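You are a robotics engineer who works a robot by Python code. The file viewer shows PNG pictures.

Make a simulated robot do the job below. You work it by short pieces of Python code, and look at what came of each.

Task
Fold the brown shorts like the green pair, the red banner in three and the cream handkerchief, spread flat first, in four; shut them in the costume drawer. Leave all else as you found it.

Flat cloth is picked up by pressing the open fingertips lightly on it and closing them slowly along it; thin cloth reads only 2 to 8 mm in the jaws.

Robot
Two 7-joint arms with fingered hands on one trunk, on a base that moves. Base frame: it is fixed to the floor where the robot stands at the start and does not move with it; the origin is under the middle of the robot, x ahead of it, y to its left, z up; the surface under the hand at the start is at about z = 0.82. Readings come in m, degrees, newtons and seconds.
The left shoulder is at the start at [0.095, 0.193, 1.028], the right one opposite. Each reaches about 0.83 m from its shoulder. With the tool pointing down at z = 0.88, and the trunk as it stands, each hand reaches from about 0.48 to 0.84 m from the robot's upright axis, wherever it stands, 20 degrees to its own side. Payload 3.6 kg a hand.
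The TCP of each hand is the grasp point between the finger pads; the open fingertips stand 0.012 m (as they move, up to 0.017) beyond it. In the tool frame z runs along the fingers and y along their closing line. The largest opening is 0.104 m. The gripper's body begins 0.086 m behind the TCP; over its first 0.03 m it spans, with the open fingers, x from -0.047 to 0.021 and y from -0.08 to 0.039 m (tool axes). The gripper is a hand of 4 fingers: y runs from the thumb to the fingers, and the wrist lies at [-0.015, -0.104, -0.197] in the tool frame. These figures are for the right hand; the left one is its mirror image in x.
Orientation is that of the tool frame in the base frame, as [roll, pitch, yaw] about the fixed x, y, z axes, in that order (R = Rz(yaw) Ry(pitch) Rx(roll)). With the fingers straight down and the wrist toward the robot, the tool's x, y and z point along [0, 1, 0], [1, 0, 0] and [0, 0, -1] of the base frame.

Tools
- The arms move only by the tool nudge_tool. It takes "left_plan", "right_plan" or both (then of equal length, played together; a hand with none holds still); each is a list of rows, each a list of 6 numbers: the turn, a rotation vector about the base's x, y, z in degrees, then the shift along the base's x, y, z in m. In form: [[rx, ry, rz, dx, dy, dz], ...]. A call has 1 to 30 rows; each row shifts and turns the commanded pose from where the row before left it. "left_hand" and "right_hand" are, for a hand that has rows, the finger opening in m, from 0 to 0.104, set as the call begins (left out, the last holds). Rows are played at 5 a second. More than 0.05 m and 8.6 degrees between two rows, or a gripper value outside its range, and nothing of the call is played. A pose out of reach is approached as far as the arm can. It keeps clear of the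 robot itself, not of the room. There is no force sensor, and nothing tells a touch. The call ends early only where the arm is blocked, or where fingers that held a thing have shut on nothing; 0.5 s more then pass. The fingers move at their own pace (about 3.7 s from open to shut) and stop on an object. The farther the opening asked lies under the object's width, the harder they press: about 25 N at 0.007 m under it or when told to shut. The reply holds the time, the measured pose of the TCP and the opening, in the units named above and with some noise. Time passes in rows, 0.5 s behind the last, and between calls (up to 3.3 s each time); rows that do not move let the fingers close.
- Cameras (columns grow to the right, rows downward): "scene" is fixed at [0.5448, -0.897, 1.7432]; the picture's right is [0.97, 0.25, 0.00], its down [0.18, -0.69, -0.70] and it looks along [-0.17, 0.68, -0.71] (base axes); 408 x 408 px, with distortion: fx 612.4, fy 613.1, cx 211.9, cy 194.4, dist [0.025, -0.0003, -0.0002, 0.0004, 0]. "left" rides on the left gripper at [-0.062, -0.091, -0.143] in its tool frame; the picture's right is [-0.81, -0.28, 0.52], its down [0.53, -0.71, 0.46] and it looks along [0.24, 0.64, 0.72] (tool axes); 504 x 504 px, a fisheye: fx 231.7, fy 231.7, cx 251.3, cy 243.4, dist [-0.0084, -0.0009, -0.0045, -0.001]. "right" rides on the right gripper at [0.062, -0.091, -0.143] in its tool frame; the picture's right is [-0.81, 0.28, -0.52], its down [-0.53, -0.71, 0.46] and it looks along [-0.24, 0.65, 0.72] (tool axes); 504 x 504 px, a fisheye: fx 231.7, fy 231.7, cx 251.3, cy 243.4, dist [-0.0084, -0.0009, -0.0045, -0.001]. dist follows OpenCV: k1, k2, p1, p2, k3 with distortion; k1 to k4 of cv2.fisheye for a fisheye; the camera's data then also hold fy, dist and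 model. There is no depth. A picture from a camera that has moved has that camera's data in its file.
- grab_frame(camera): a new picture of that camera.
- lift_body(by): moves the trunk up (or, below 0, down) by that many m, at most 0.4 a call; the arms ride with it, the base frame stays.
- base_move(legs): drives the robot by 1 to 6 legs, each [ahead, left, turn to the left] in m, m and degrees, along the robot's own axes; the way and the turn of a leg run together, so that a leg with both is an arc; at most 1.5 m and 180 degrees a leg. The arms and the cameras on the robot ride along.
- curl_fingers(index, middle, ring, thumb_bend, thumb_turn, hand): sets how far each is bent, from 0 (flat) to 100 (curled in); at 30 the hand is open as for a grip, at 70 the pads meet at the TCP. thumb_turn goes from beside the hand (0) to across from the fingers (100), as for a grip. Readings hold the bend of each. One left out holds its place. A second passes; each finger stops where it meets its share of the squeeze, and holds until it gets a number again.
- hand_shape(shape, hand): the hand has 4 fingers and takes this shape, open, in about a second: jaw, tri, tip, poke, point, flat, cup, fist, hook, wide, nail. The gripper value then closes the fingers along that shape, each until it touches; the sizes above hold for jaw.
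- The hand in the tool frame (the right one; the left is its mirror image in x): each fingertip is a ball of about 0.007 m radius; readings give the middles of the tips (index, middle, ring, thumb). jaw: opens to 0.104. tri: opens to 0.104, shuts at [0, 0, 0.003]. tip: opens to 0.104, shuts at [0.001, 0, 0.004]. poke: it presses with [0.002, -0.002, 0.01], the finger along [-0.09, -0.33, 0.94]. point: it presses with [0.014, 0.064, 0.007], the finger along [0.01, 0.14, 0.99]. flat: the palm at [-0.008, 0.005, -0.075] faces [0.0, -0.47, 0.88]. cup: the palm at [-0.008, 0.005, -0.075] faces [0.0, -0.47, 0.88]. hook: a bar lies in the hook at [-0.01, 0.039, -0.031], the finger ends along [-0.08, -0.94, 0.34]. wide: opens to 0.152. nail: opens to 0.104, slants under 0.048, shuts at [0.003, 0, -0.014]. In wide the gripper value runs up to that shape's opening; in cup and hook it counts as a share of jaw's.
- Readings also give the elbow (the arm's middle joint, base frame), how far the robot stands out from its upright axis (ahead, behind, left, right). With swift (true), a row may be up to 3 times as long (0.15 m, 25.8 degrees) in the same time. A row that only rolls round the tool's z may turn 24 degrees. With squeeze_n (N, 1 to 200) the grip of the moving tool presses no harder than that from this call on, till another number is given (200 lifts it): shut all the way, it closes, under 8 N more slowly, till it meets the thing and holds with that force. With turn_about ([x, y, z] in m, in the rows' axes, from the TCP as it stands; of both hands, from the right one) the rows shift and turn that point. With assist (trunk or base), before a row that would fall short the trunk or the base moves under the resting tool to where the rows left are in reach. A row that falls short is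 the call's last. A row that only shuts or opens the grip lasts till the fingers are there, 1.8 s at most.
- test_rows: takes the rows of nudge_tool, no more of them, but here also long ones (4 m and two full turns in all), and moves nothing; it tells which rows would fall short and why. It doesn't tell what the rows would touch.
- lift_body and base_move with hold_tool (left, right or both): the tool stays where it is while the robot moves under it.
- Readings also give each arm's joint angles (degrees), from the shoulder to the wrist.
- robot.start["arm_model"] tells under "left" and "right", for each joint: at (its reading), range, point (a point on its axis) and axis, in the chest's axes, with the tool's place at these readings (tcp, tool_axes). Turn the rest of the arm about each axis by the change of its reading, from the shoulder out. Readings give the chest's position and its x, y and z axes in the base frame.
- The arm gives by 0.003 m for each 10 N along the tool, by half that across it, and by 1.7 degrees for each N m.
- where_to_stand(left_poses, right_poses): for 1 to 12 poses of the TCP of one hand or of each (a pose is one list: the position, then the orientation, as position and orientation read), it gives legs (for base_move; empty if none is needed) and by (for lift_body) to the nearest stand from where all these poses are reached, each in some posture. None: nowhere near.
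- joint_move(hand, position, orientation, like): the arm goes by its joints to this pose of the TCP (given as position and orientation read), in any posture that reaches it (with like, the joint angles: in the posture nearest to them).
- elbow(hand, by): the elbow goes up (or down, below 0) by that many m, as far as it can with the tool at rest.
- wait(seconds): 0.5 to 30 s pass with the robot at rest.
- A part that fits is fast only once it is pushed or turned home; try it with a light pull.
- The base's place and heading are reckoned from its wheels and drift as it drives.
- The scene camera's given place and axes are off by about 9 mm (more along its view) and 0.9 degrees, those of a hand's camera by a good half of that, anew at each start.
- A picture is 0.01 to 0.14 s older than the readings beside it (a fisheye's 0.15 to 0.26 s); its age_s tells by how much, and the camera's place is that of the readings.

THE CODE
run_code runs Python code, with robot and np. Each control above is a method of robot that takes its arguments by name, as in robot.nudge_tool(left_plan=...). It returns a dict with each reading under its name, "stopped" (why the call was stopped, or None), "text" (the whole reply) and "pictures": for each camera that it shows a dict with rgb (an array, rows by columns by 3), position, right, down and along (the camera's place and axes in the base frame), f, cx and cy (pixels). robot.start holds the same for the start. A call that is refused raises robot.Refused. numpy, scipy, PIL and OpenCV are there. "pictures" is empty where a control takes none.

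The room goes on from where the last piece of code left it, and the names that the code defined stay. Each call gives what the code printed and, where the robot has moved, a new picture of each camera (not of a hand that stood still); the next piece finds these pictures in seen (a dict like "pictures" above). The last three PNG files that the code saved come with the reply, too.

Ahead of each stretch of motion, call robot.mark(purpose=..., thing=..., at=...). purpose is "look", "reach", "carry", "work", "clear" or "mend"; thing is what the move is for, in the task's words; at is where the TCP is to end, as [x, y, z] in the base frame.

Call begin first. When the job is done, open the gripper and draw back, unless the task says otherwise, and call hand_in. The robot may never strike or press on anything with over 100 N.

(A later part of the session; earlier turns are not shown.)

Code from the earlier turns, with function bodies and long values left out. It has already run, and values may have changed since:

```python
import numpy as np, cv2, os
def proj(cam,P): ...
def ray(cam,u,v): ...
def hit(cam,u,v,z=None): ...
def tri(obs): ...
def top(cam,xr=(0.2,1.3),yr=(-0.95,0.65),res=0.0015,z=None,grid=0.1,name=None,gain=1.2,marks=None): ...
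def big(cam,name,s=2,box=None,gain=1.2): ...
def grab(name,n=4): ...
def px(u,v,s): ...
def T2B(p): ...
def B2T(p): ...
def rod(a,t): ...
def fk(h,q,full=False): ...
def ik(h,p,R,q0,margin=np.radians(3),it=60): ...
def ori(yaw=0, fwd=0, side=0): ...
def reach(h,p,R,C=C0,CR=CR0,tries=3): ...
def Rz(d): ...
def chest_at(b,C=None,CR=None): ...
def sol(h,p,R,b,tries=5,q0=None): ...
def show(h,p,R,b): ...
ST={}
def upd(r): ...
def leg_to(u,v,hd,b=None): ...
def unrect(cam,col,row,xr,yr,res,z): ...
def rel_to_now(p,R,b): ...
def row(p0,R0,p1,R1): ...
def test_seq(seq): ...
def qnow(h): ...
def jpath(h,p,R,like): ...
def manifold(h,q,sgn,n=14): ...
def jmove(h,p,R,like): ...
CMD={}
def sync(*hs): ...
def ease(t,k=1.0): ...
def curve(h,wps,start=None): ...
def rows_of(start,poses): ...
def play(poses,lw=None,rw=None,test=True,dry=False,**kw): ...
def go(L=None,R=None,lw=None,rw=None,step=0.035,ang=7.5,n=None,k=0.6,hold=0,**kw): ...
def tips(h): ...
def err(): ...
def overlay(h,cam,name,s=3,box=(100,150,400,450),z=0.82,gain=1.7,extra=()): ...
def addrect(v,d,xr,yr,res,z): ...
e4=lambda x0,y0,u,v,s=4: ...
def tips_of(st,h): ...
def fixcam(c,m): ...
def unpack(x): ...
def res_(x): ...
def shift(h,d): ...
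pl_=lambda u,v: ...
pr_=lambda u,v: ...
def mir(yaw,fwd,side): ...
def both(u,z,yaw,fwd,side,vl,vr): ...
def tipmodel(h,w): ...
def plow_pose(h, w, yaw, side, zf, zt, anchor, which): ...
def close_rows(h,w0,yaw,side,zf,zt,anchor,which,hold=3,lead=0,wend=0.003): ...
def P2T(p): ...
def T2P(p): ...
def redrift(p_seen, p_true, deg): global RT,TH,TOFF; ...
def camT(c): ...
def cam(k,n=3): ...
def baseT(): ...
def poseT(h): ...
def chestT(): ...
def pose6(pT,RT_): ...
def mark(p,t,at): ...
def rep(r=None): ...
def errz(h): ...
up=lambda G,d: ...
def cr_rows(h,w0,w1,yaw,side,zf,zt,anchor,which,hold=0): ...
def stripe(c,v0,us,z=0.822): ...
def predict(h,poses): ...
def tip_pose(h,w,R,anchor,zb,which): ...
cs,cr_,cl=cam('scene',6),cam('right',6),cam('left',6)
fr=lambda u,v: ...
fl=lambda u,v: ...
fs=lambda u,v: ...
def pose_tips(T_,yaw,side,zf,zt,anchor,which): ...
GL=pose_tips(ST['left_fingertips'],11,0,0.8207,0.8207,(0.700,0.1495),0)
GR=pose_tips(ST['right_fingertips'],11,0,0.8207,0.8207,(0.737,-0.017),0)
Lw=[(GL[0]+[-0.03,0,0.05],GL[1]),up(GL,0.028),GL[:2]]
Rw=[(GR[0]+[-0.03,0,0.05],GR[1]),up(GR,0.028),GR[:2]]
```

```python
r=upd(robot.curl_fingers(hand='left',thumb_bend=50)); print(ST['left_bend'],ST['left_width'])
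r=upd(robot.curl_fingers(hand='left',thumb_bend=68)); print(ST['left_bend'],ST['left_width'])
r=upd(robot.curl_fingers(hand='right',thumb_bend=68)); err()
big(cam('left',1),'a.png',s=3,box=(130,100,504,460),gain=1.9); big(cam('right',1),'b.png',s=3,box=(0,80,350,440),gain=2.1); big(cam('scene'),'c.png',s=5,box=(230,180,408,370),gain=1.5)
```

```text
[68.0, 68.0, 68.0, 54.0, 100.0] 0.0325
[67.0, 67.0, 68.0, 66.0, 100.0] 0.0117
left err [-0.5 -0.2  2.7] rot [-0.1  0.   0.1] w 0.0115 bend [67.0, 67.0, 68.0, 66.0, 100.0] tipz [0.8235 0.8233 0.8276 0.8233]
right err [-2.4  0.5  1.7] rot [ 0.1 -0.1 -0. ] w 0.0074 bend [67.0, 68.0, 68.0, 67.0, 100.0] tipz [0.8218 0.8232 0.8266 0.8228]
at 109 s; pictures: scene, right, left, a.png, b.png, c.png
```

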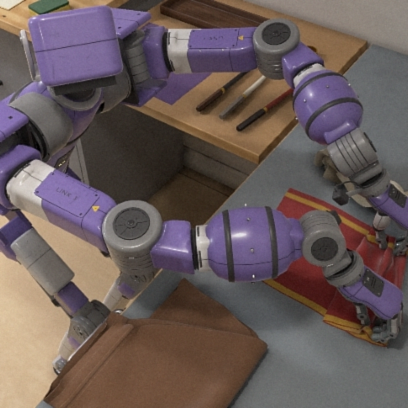

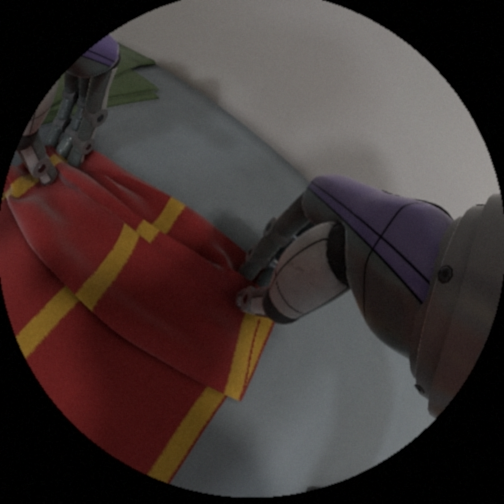

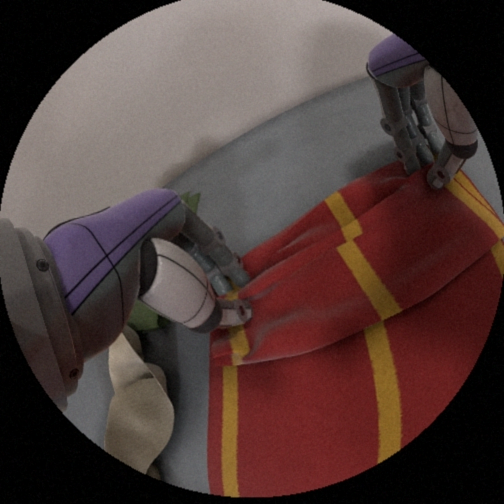

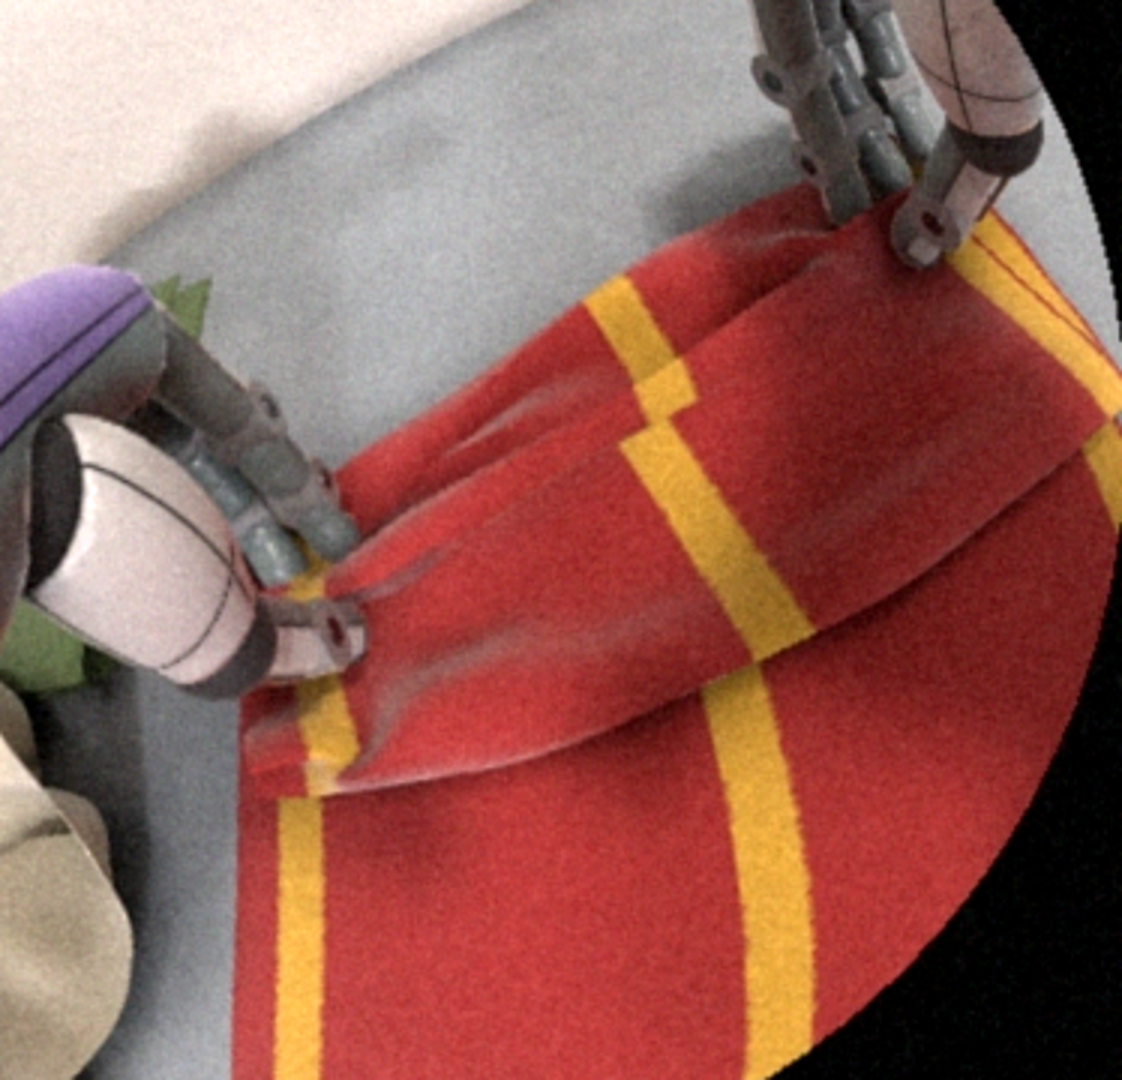

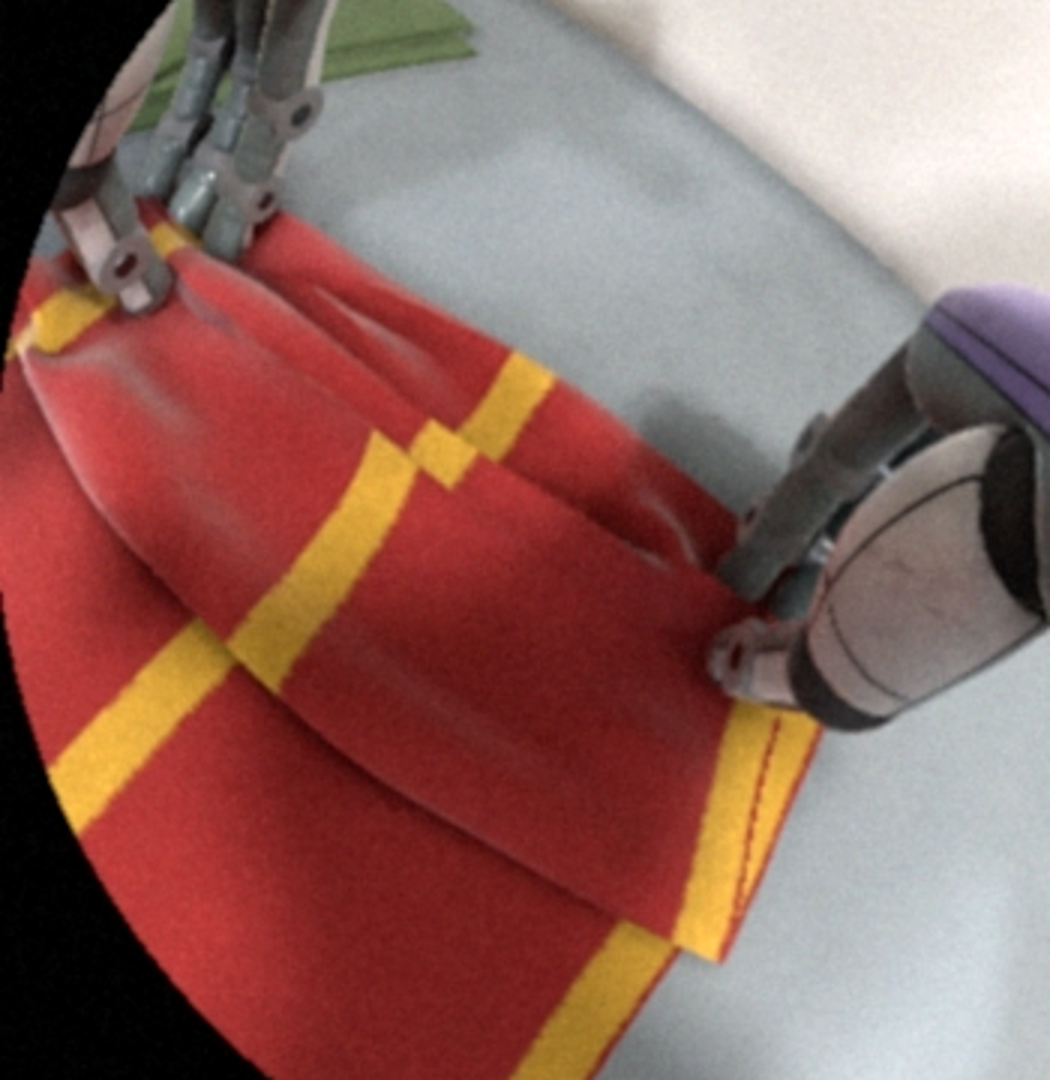

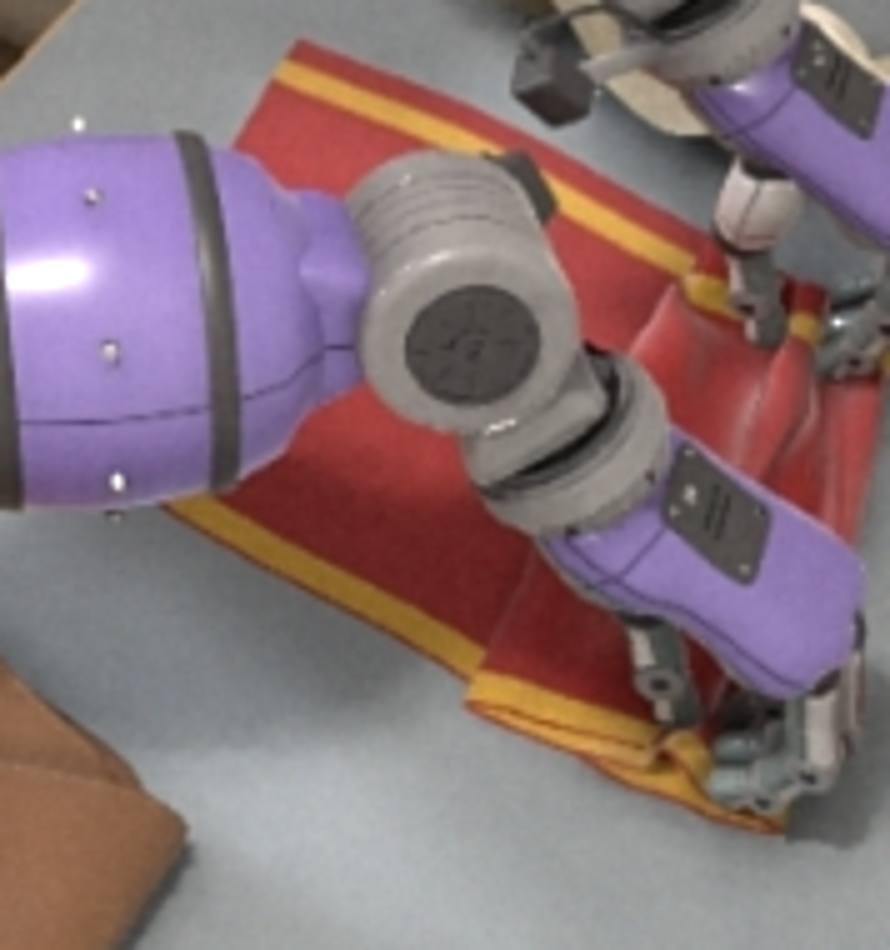

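```python
cs,cr_,cl=cam('scene',4),cam('right',4),cam('left',4)
top(cs,xr=(0.3,0.85),yr=(-0.2,0.35),res=0.0006,z=0.823,name='a.png',gain=1.3,grid=0.05)
top(cl,xr=(0.5,0.85),yr=(-0.15,0.3),res=0.0005,z=0.825,name='b.png',gain=1.9,grid=0.05,marks=np.vstack([tips('left'),tips('right')]))
top(cr_,xr=(0.5,0.85),yr=(-0.15,0.3),res=0.0005,z=0.825,name='c.png',gain=2.1,grid=0.05,marks=np.vstack([tips('left'),tips('right')]))
```

```text
at 109 s; pictures: a.png, b.png, c.png
```

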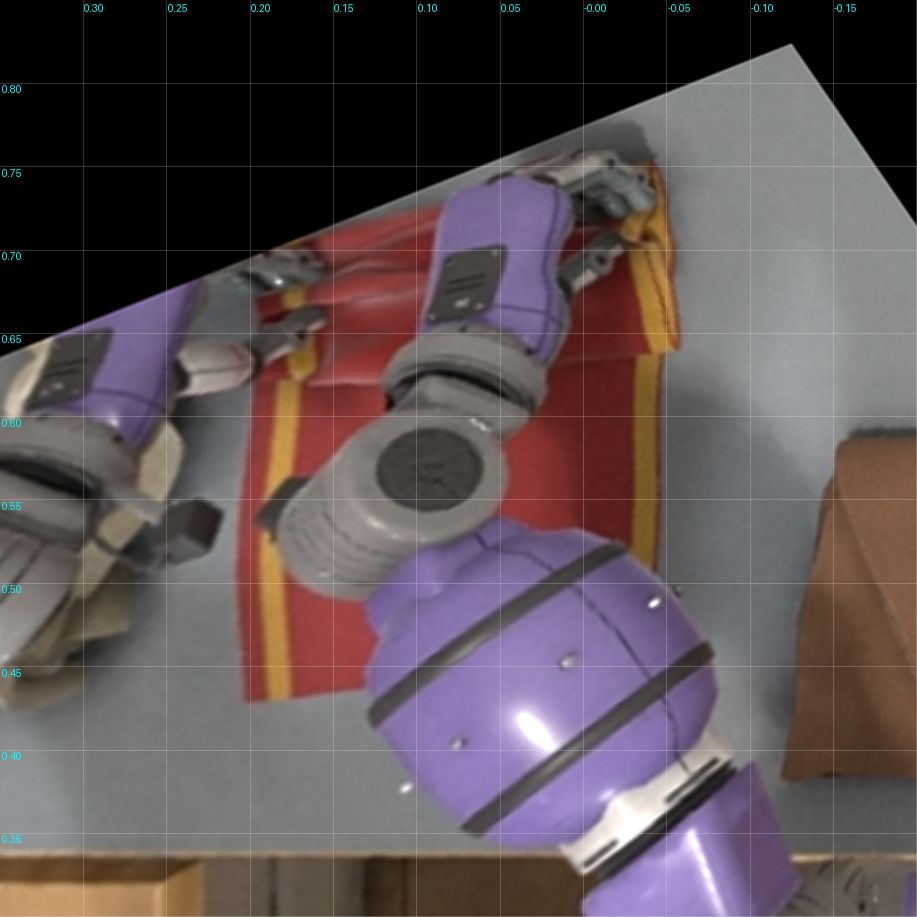

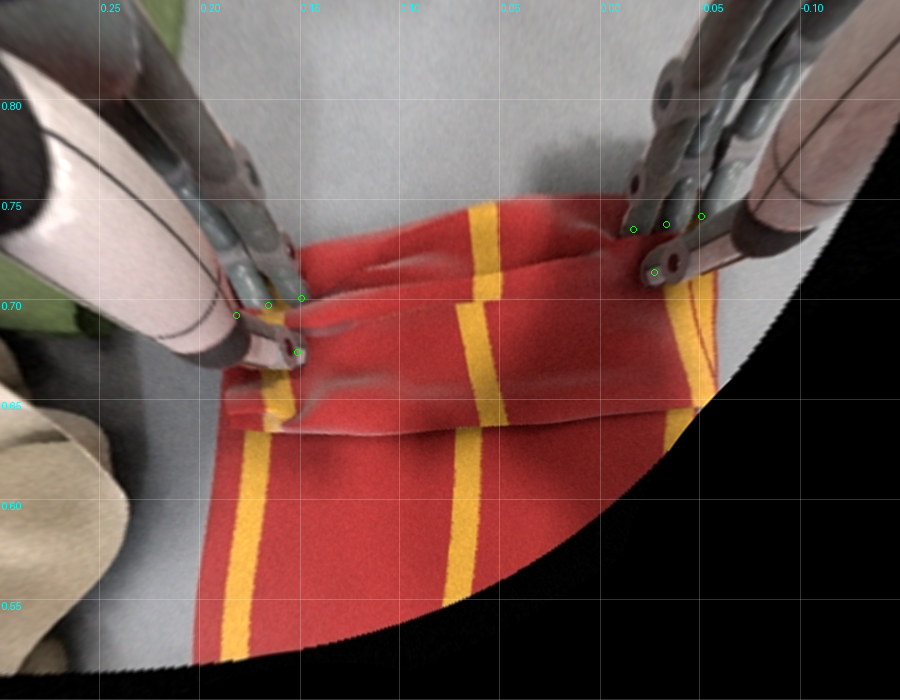

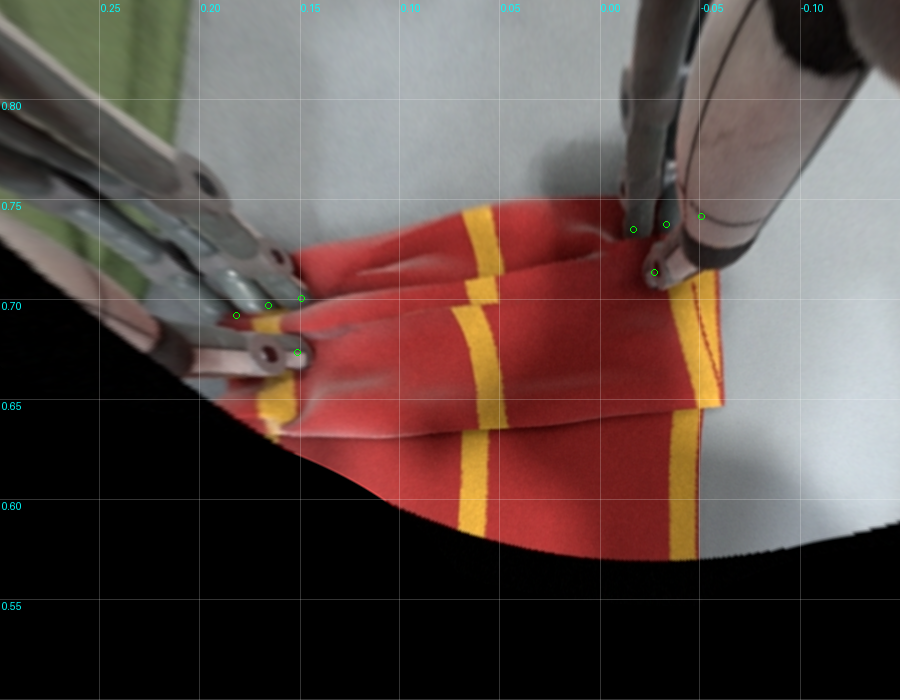

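```python
mark('mend','red banner',[0.59,-0.02,0.87])
pl,pr=CMD['left'],CMD['right']
r=go(L=[up(pl,0.012),up(pl,0.04),([0.60,0.172,0.88],ori(2,1,0))],R=[up(pr,0.012),up(pr,0.04),([0.60,-0.02,0.88],ori(2,1,0))],lw=0.025,rw=0.025,step=0.02,k=1.0); rep(r)
cs,cr_,cl=cam('scene',4),cam('right',4),cam('left',4)
top(cs,xr=(0.35,0.85),yr=(-0.15,0.3),res=0.0006,z=0.823,name='a.png',gain=1.3,grid=0.05)
top(cl,xr=(0.35,0.85),yr=(-0.15,0.3),res=0.0006,z=0.823,name='b.png',gain=1.7,grid=0.05,marks=np.vstack([tips('left'),tips('right')]))
top(cr_,xr=(0.35,0.85),yr=(-0.15,0.3),res=0.0006,z=0.823,name='c.png',gain=1.9,grid=0.05,marks=np.vstack([tips('left'),tips('right')]))
```

```text
t 113.0 base [-0.039 -0.026  0.3  ] chest [ 0.04  -0.027  1.042] bow 36.4
left [0.6    0.1728 0.8791] z [ 0.01  0.   -1.  ] y [1.   0.04 0.01] w 0.0246 q [147.0, 46.3, -110.5, 97.3, 71.1, -60.7, 60.0] elb [0.28 0.37 1.1 ]
right [ 0.5981 -0.0196  0.8793] z [ 0.02 -0.   -1.  ] y [1.   0.03 0.02] w 0.0274 q [126.5, 19.5, -82.0, 88.3, 54.9, -82.9, 66.9] elb [ 0.36 -0.29  1.03]
at 113 s; pictures: scene, right, left, a.png, b.png, c.png
```

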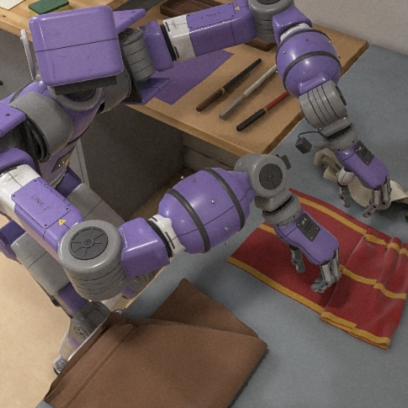

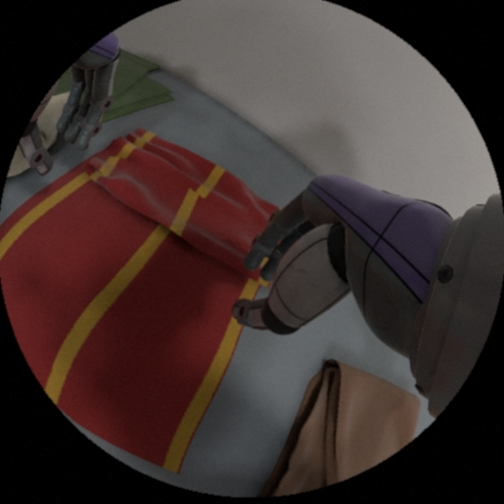

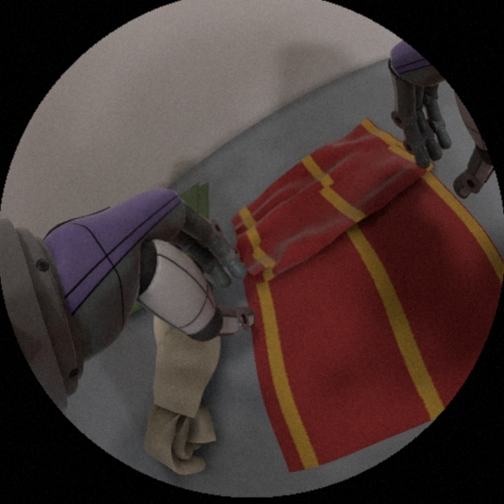

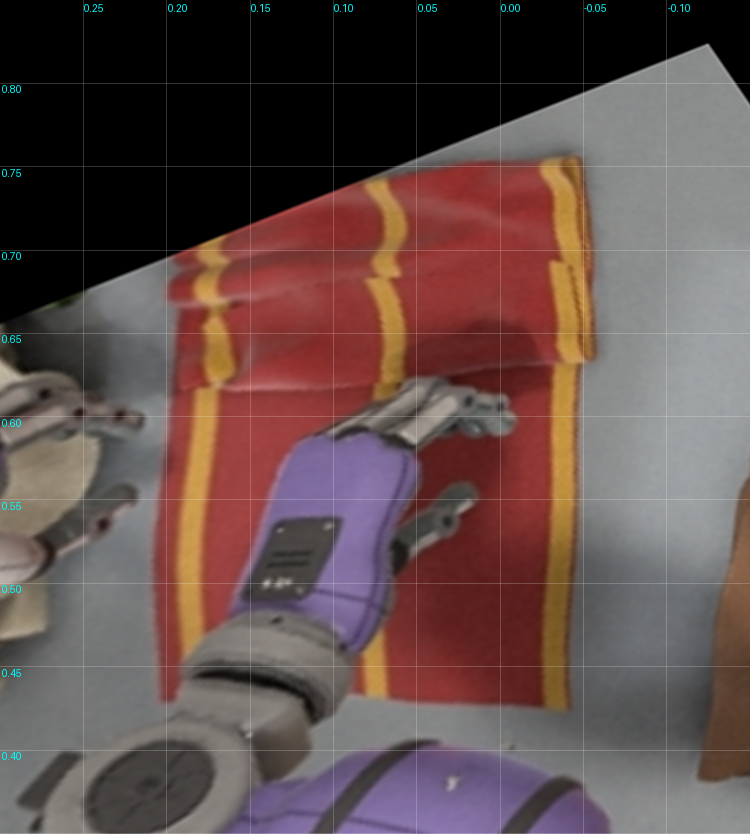

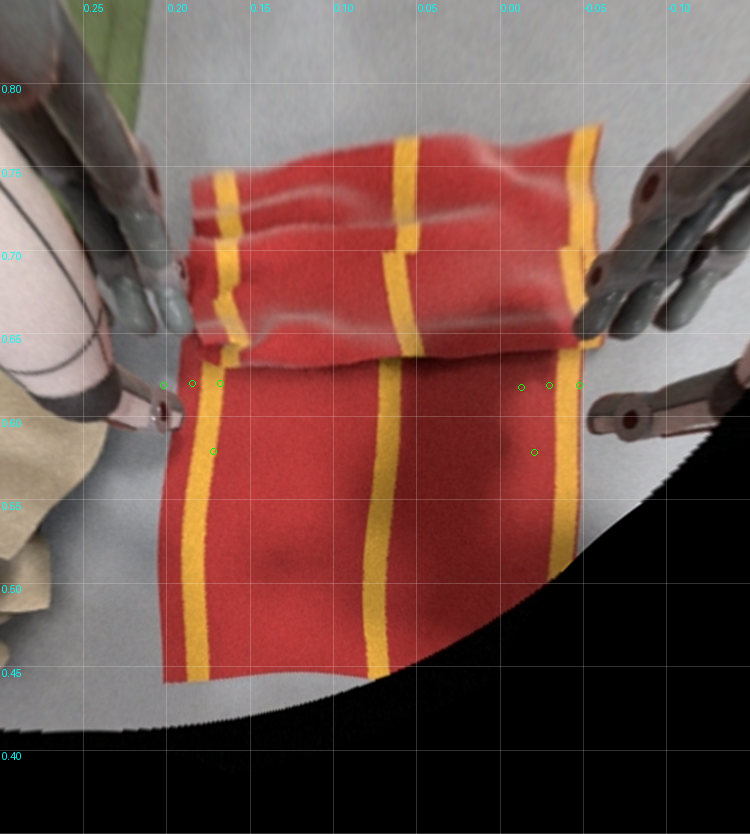

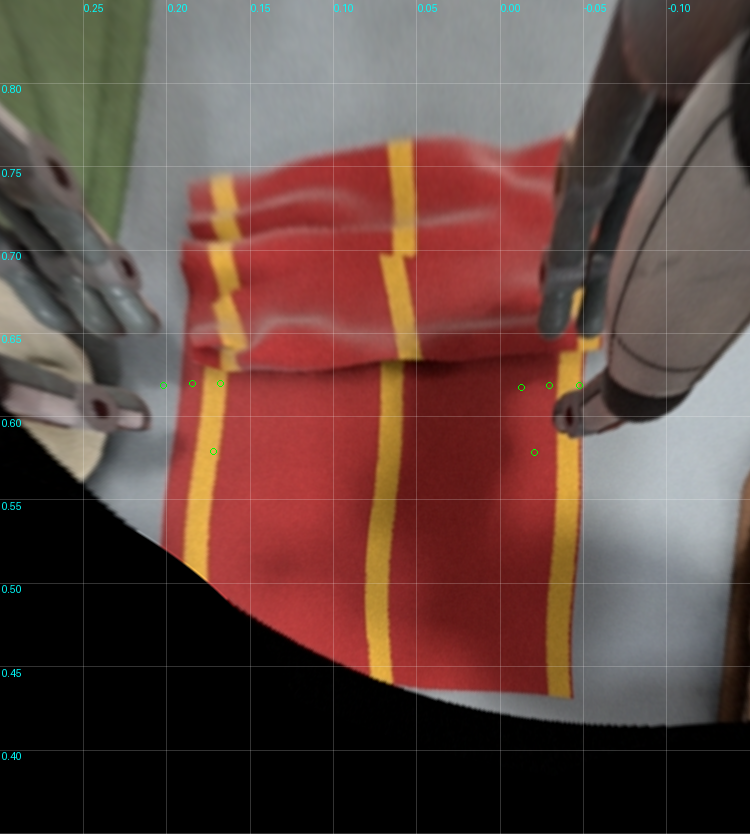

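```python
GL=tip_pose('left',0.025,ori(-2,3,0),(0.576,0.168),0.8192,3); GR=tip_pose('right',0.026,ori(-2,3,0),(0.572,-0.016),0.8192,3)
r=go(L=[up(GL,0.015),GL],R=[up(GR,0.015),GR],step=0.02,k=1.0); err()
r=upd(robot.curl_fingers(hand='left',index=29,middle=29,ring=29))
r=upd(robot.curl_fingers(hand='right',index=29,middle=29,ring=29)); err(); print(np.round(tips('left'),3),np.round(tips('right'),3))
cs,cr_,cl=cam('scene',2),cam('right',2),cam('left',2)
top(cs,xr=(0.35,0.85),yr=(-0.15,0.3),res=0.0006,z=0.823,name='a.png',gain=1.3,grid=0.05)
top(cl,xr=(0.4,0.85),yr=(-0.15,0.3),res=0.0006,z=0.823,name='b.png',gain=1.7,grid=0.05,marks=np.vstack([tips('left'),tips('right')]))
top(cr_,xr=(0.4,0.85),yr=(-0.15,0.3),res=0.0006,z=0.823,name='c.png',gain=1.9,grid=0.05,marks=np.vstack([tips('left'),tips('right')]))
```

```text
left err [-0.3 -0.3  2.7] rot [ 0.   0.1 -0.2] w 0.025 bend [61.0, 60.0, 60.0, 60.0, 100.0] tipz [0.8231 0.8234 0.8267 0.8223]
right err [-2.1  0.7  2.7] rot [ 0.2 -0.1  0.2] w 0.0275 bend [61.0, 61.0, 60.0, 59.0, 100.0] tipz [0.823  0.8235 0.8267 0.8229]
left err [-0.2 -0.4  3.4] rot [ 0.   0.1 -0.2] w 0.0656 bend [29.0, 28.0, 28.0, 61.0, 100.0] tipz [0.8284 0.8259 0.8312 0.823 ]
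right err [-2.   0.6  3.6] rot [ 0.2 -0.   0.2] w 0.0618 bend [33.0, 28.0, 29.0, 47.0, 100.0] tipz [0.8265 0.8258 0.8296 0.8233]
[[0.656 0.159 0.835]
 [0.66  0.175 0.833]
 [0.659 0.192 0.838]
 [0.577 0.169 0.83 ]] [[ 0.648 -0.011  0.833]
 [ 0.652 -0.029  0.833]
 [ 0.652 -0.046  0.837]
 [ 0.571 -0.016  0.83 ]]
at 118 s; pictures: scene, right, left, a.png, b.png, c.png
```

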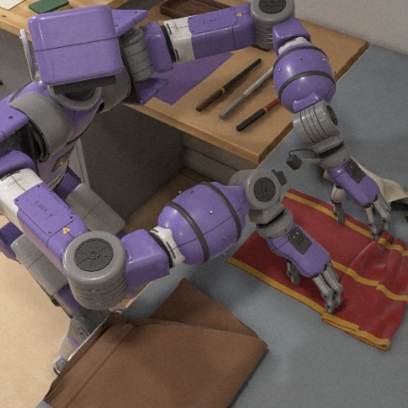

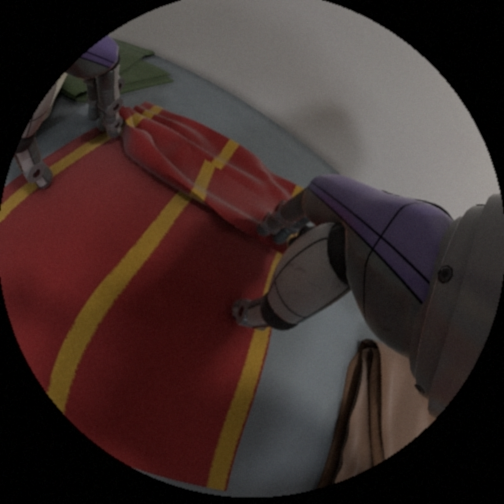

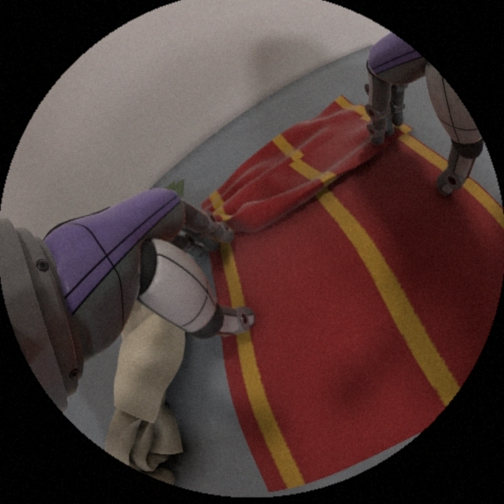

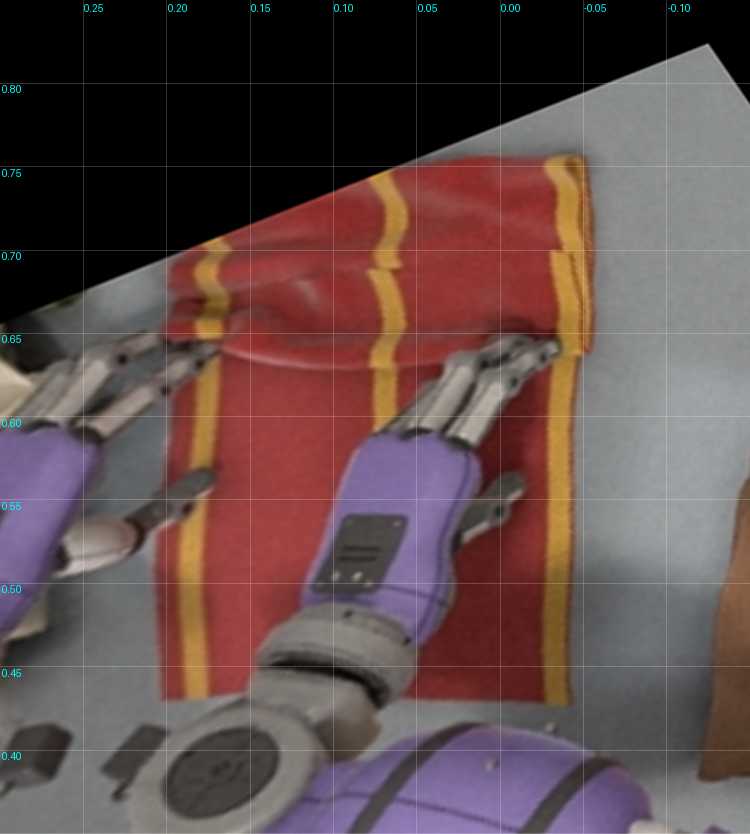

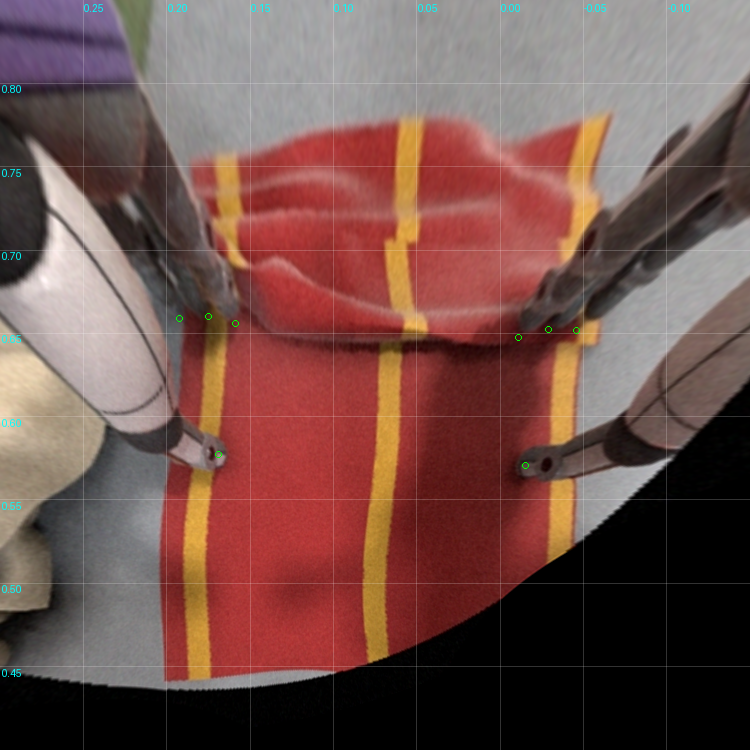

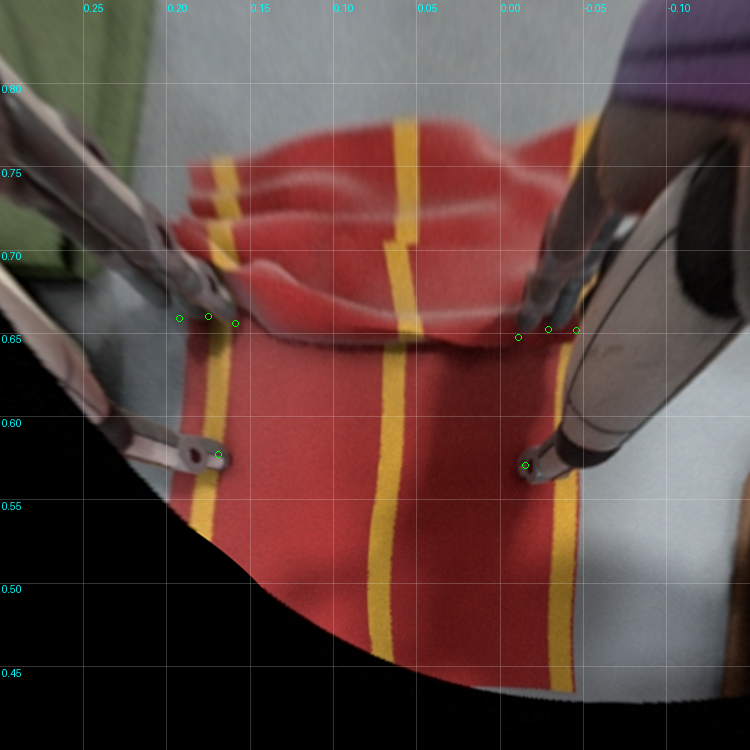

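```python
r=upd(robot.curl_fingers(hand='right',index=45,middle=45,ring=45))
GL=pose_tips(ST['left_fingertips'],-2,0,0.8193,0.8197,(0.577,0.169),3); GR=pose_tips(ST['right_fingertips'],-2,0,0.8193,0.8197,(0.573,-0.016),3); print(GL[2],GR[2])
r=go(L=[GL[:2]],R=[GR[:2]],n=2); err(); print(np.round(tips('left'),3),np.round(tips('right'),3))
mark('work','red banner',GL[0])
r=upd(robot.curl_fingers(hand='left',index=48,middle=48,ring=48)); err()
big(cam('left',1),'a.png',s=3,box=(130,80,504,440),gain=1.9); big(cam('right',1),'b.png',s=3,box=(0,80,350,440),gain=2.1)
```

```text
0.5 0.5
left err [-0.3  0.   3. ] rot [0.1 0.2 0. ] w 0.0648 bend [29.0, 28.0, 28.0, 62.0, 100.0] tipz [0.8246 0.8219 0.8274 0.8228]
right err [-1.5  0.5  2.6] rot [0.2 0.2 0.2] w 0.045 bend [45.0, 45.0, 45.0, 62.0, 100.0] tipz [0.8224 0.8217 0.8254 0.8213]
[[0.656 0.159 0.832]
 [0.66  0.176 0.829]
 [0.659 0.193 0.834]
 [0.577 0.169 0.83 ]] [[ 0.632 -0.011  0.829]
 [ 0.631 -0.027  0.829]
 [ 0.63  -0.043  0.832]
 [ 0.572 -0.015  0.828]]
left err [-0.4 -0.   3.1] rot [0.1 0.1 0. ] w 0.0565 bend [34.0, 48.0, 47.0, 48.0, 100.0] tipz [0.8208 0.8222 0.8247 0.8225]
right err [-1.6  0.5  2.6] rot [0.2 0.1 0.2] w 0.045 bend [45.0, 45.0, 45.0, 62.0, 100.0] tipz [0.8225 0.8217 0.8255 0.8213]
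at 121 s; pictures: scene, right, left, a.png, b.png
```

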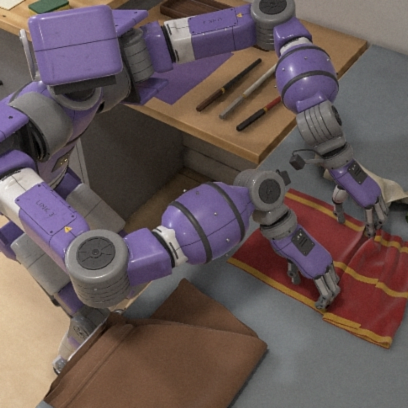

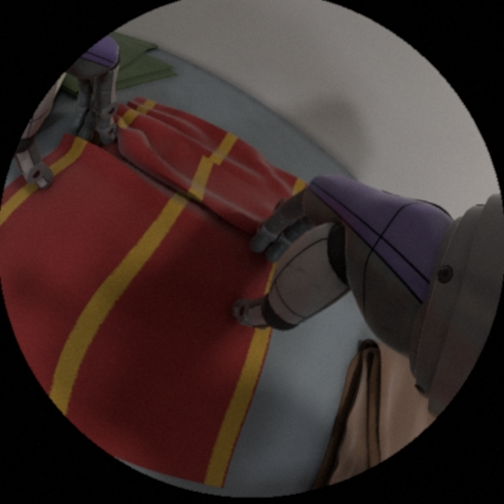

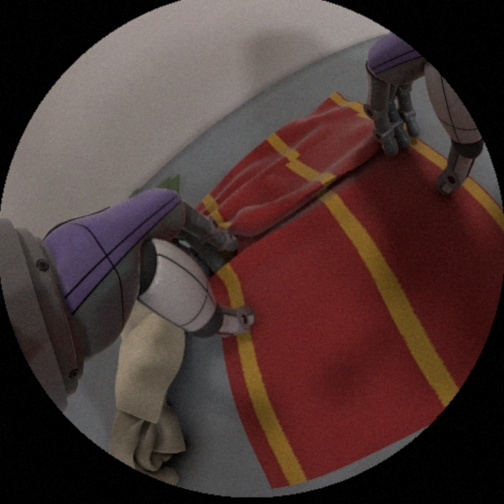

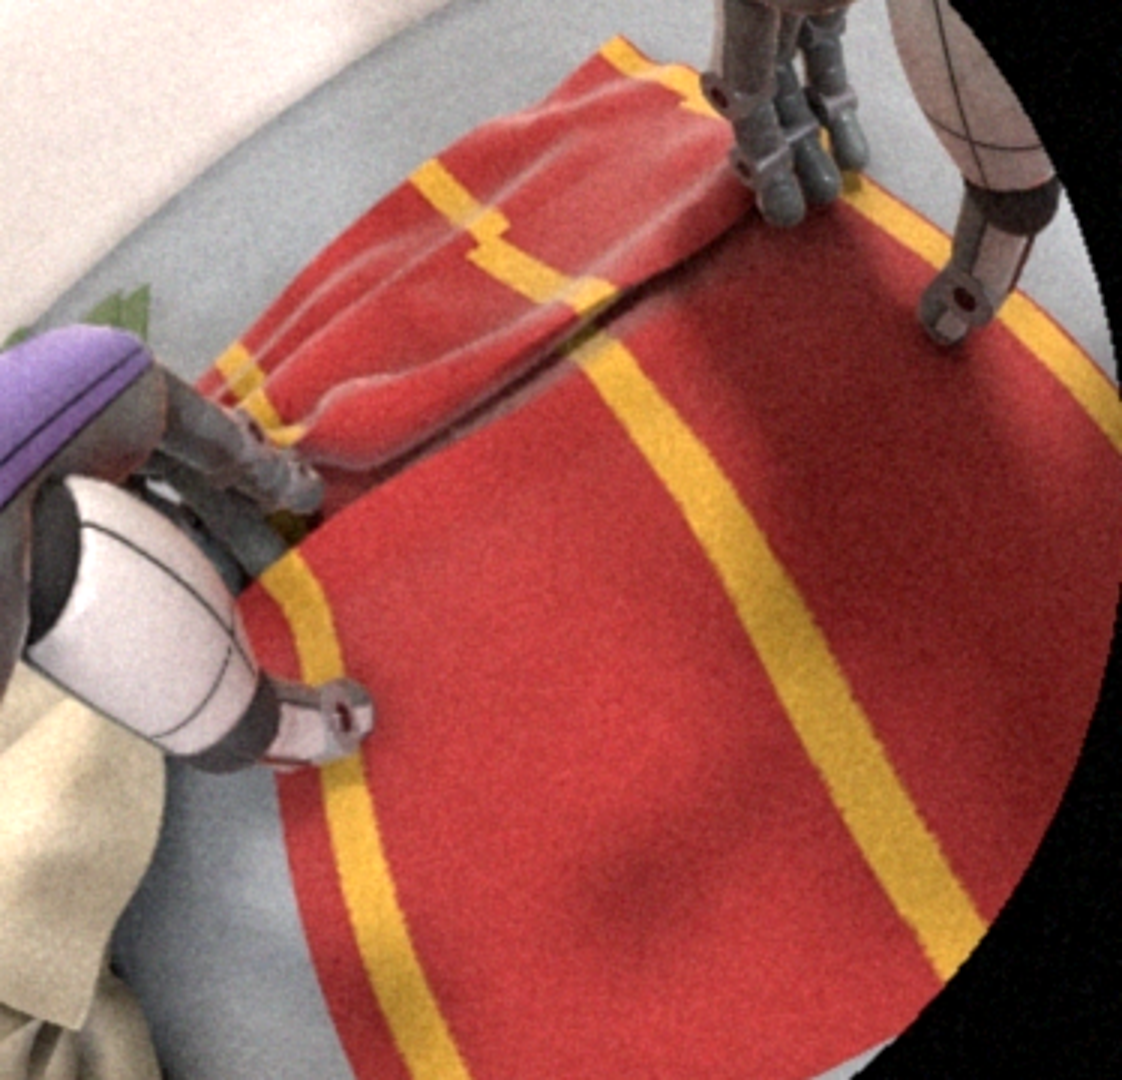

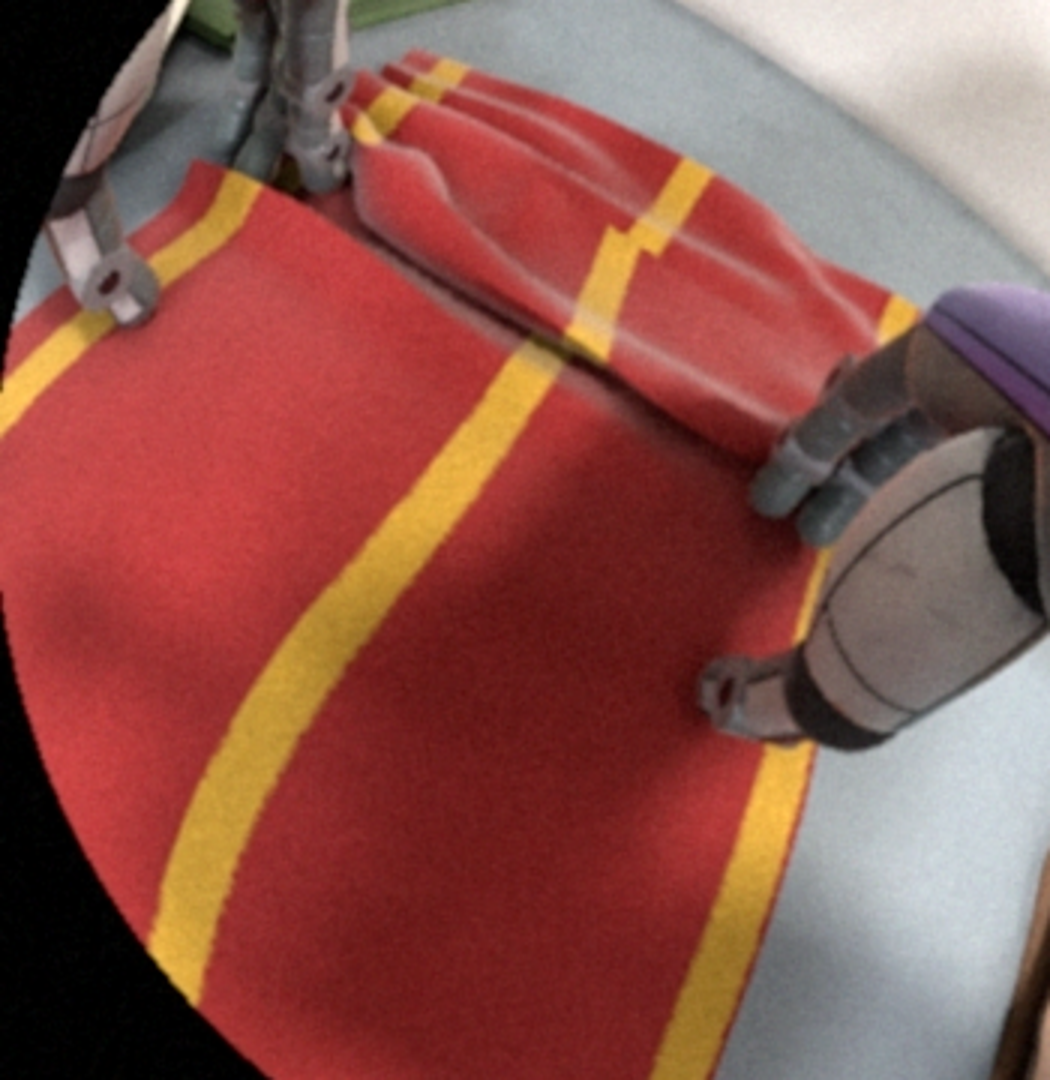

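```python
def still(h,n): return [CMD[h]]*n
r=play({'left':still('left',11)},lw=0.0); err(); print(np.round(tips('left'),3))
big(cam('left',1),'a.png',s=3,box=(130,80,504,440),gain=1.9); big(cam('right',1),'b.png',s=3,box=(0,80,350,440),gain=2.1)
```

```text
left err [ 1.1 -0.1  3.6] rot [-0.  -0.6 -0. ] w 0.0208 bend [43.0, 74.0, 57.0, 78.0, 100.0] tipz [0.8192 0.8272 0.8261 0.8359]
right err [-1.6  0.5  2.6] rot [0.2 0.2 0.2] w 0.045 bend [45.0, 45.0, 45.0, 62.0, 100.0] tipz [0.8224 0.8217 0.8254 0.8213]
[[0.633 0.161 0.826]
 [0.592 0.178 0.834]
 [0.623 0.194 0.833]
 [0.618 0.163 0.843]]
at 127 s; pictures: scene, left, a.png, b.png
```

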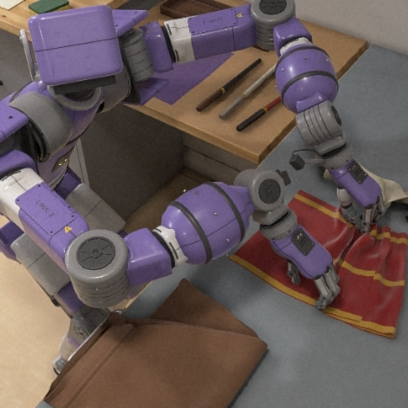

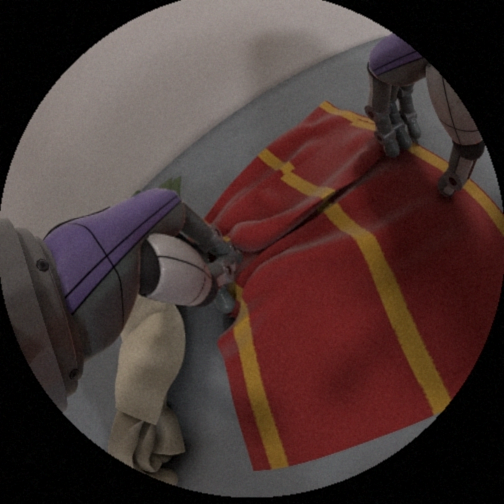

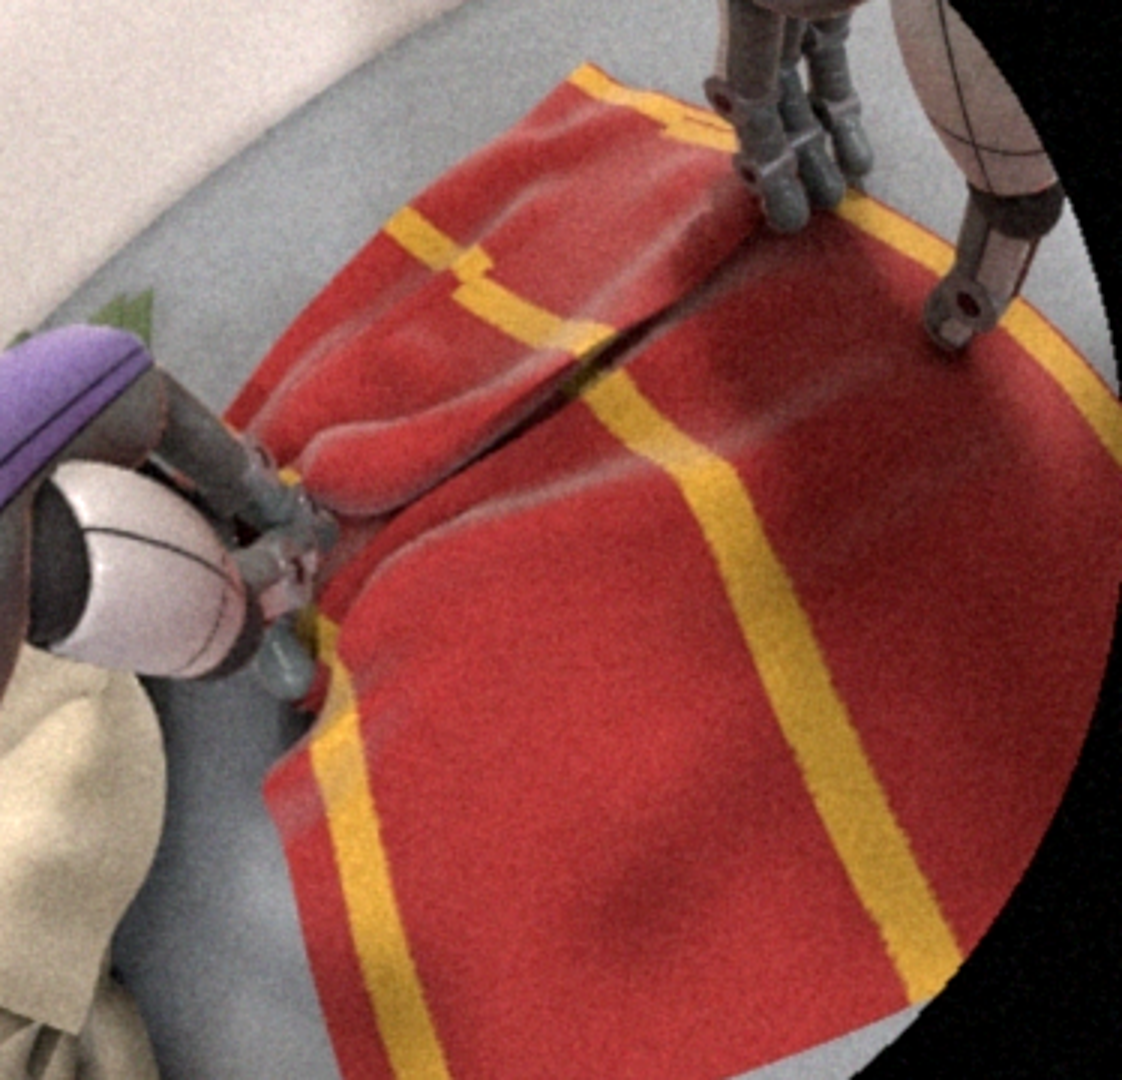

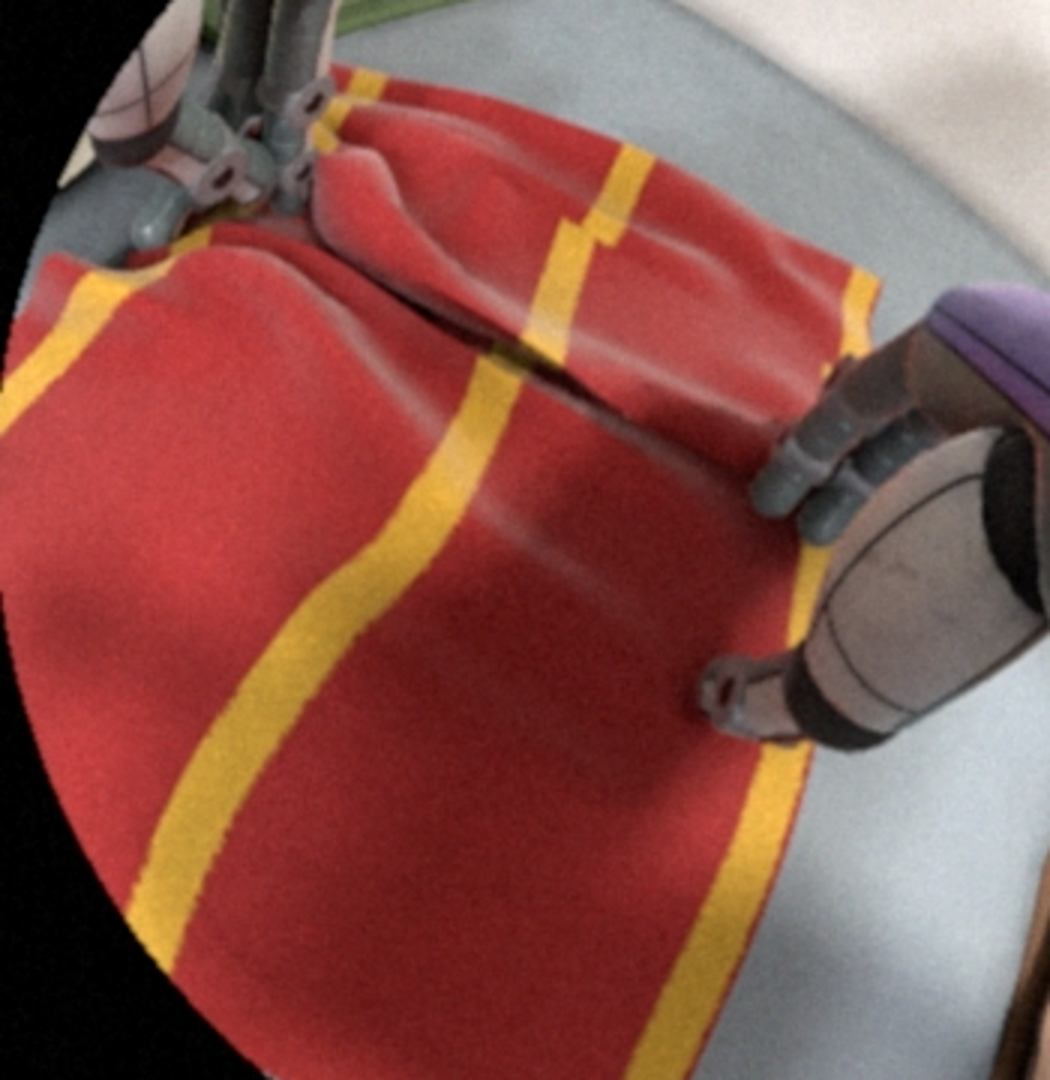

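```python
mark('mend','red banner',CMD['left'][0]+[0,0,0.03])
pl=(CMD['left'][0]+[0.0,0,0.032],ori(-2,1.25,0))
r=go(L=[pl],R=shift('right',[0,0,0.0015]),n=3,hold=7,lw=0.062); err(); print(np.round(tips('left'),3),np.round(tips('right'),3))
cs,cr_,cl=cam('scene',2),cam('right',2),cam('left',2)
big(cs,'a.png',s=5,box=(220,170,408,370),gain=1.5)
top(cl,xr=(0.4,0.85),yr=(-0.15,0.3),res=0.0006,z=0.823,name='b.png',gain=1.7,grid=0.05,marks=np.vstack([tips('left'),tips('right')]))
big(cr_,'c.png',s=3,box=(0,80,350,504),gain=2.1)
```

```text
left err [-0.4 -0.4 -0.6] rot [0.1 0.5 0. ] w 0.0603 bend [46.0, 46.0, 46.0, 47.0, 100.0] tipz [0.8513 0.8509 0.8548 0.8499]
right err [-1.4  0.5  1.3] rot [0.1 0.2 0.2] w 0.0451 bend [45.0, 45.0, 45.0, 62.0, 100.0] tipz [0.8226 0.8219 0.8257 0.8219]
[[0.634 0.159 0.858]
 [0.635 0.177 0.858]
 [0.636 0.193 0.862]
 [0.557 0.168 0.857]] [[ 0.632 -0.011  0.83 ]
 [ 0.631 -0.027  0.829]
 [ 0.631 -0.043  0.833]
 [ 0.571 -0.015  0.829]]
at 129 s; pictures: scene, left, a.png, b.png, c.png
```

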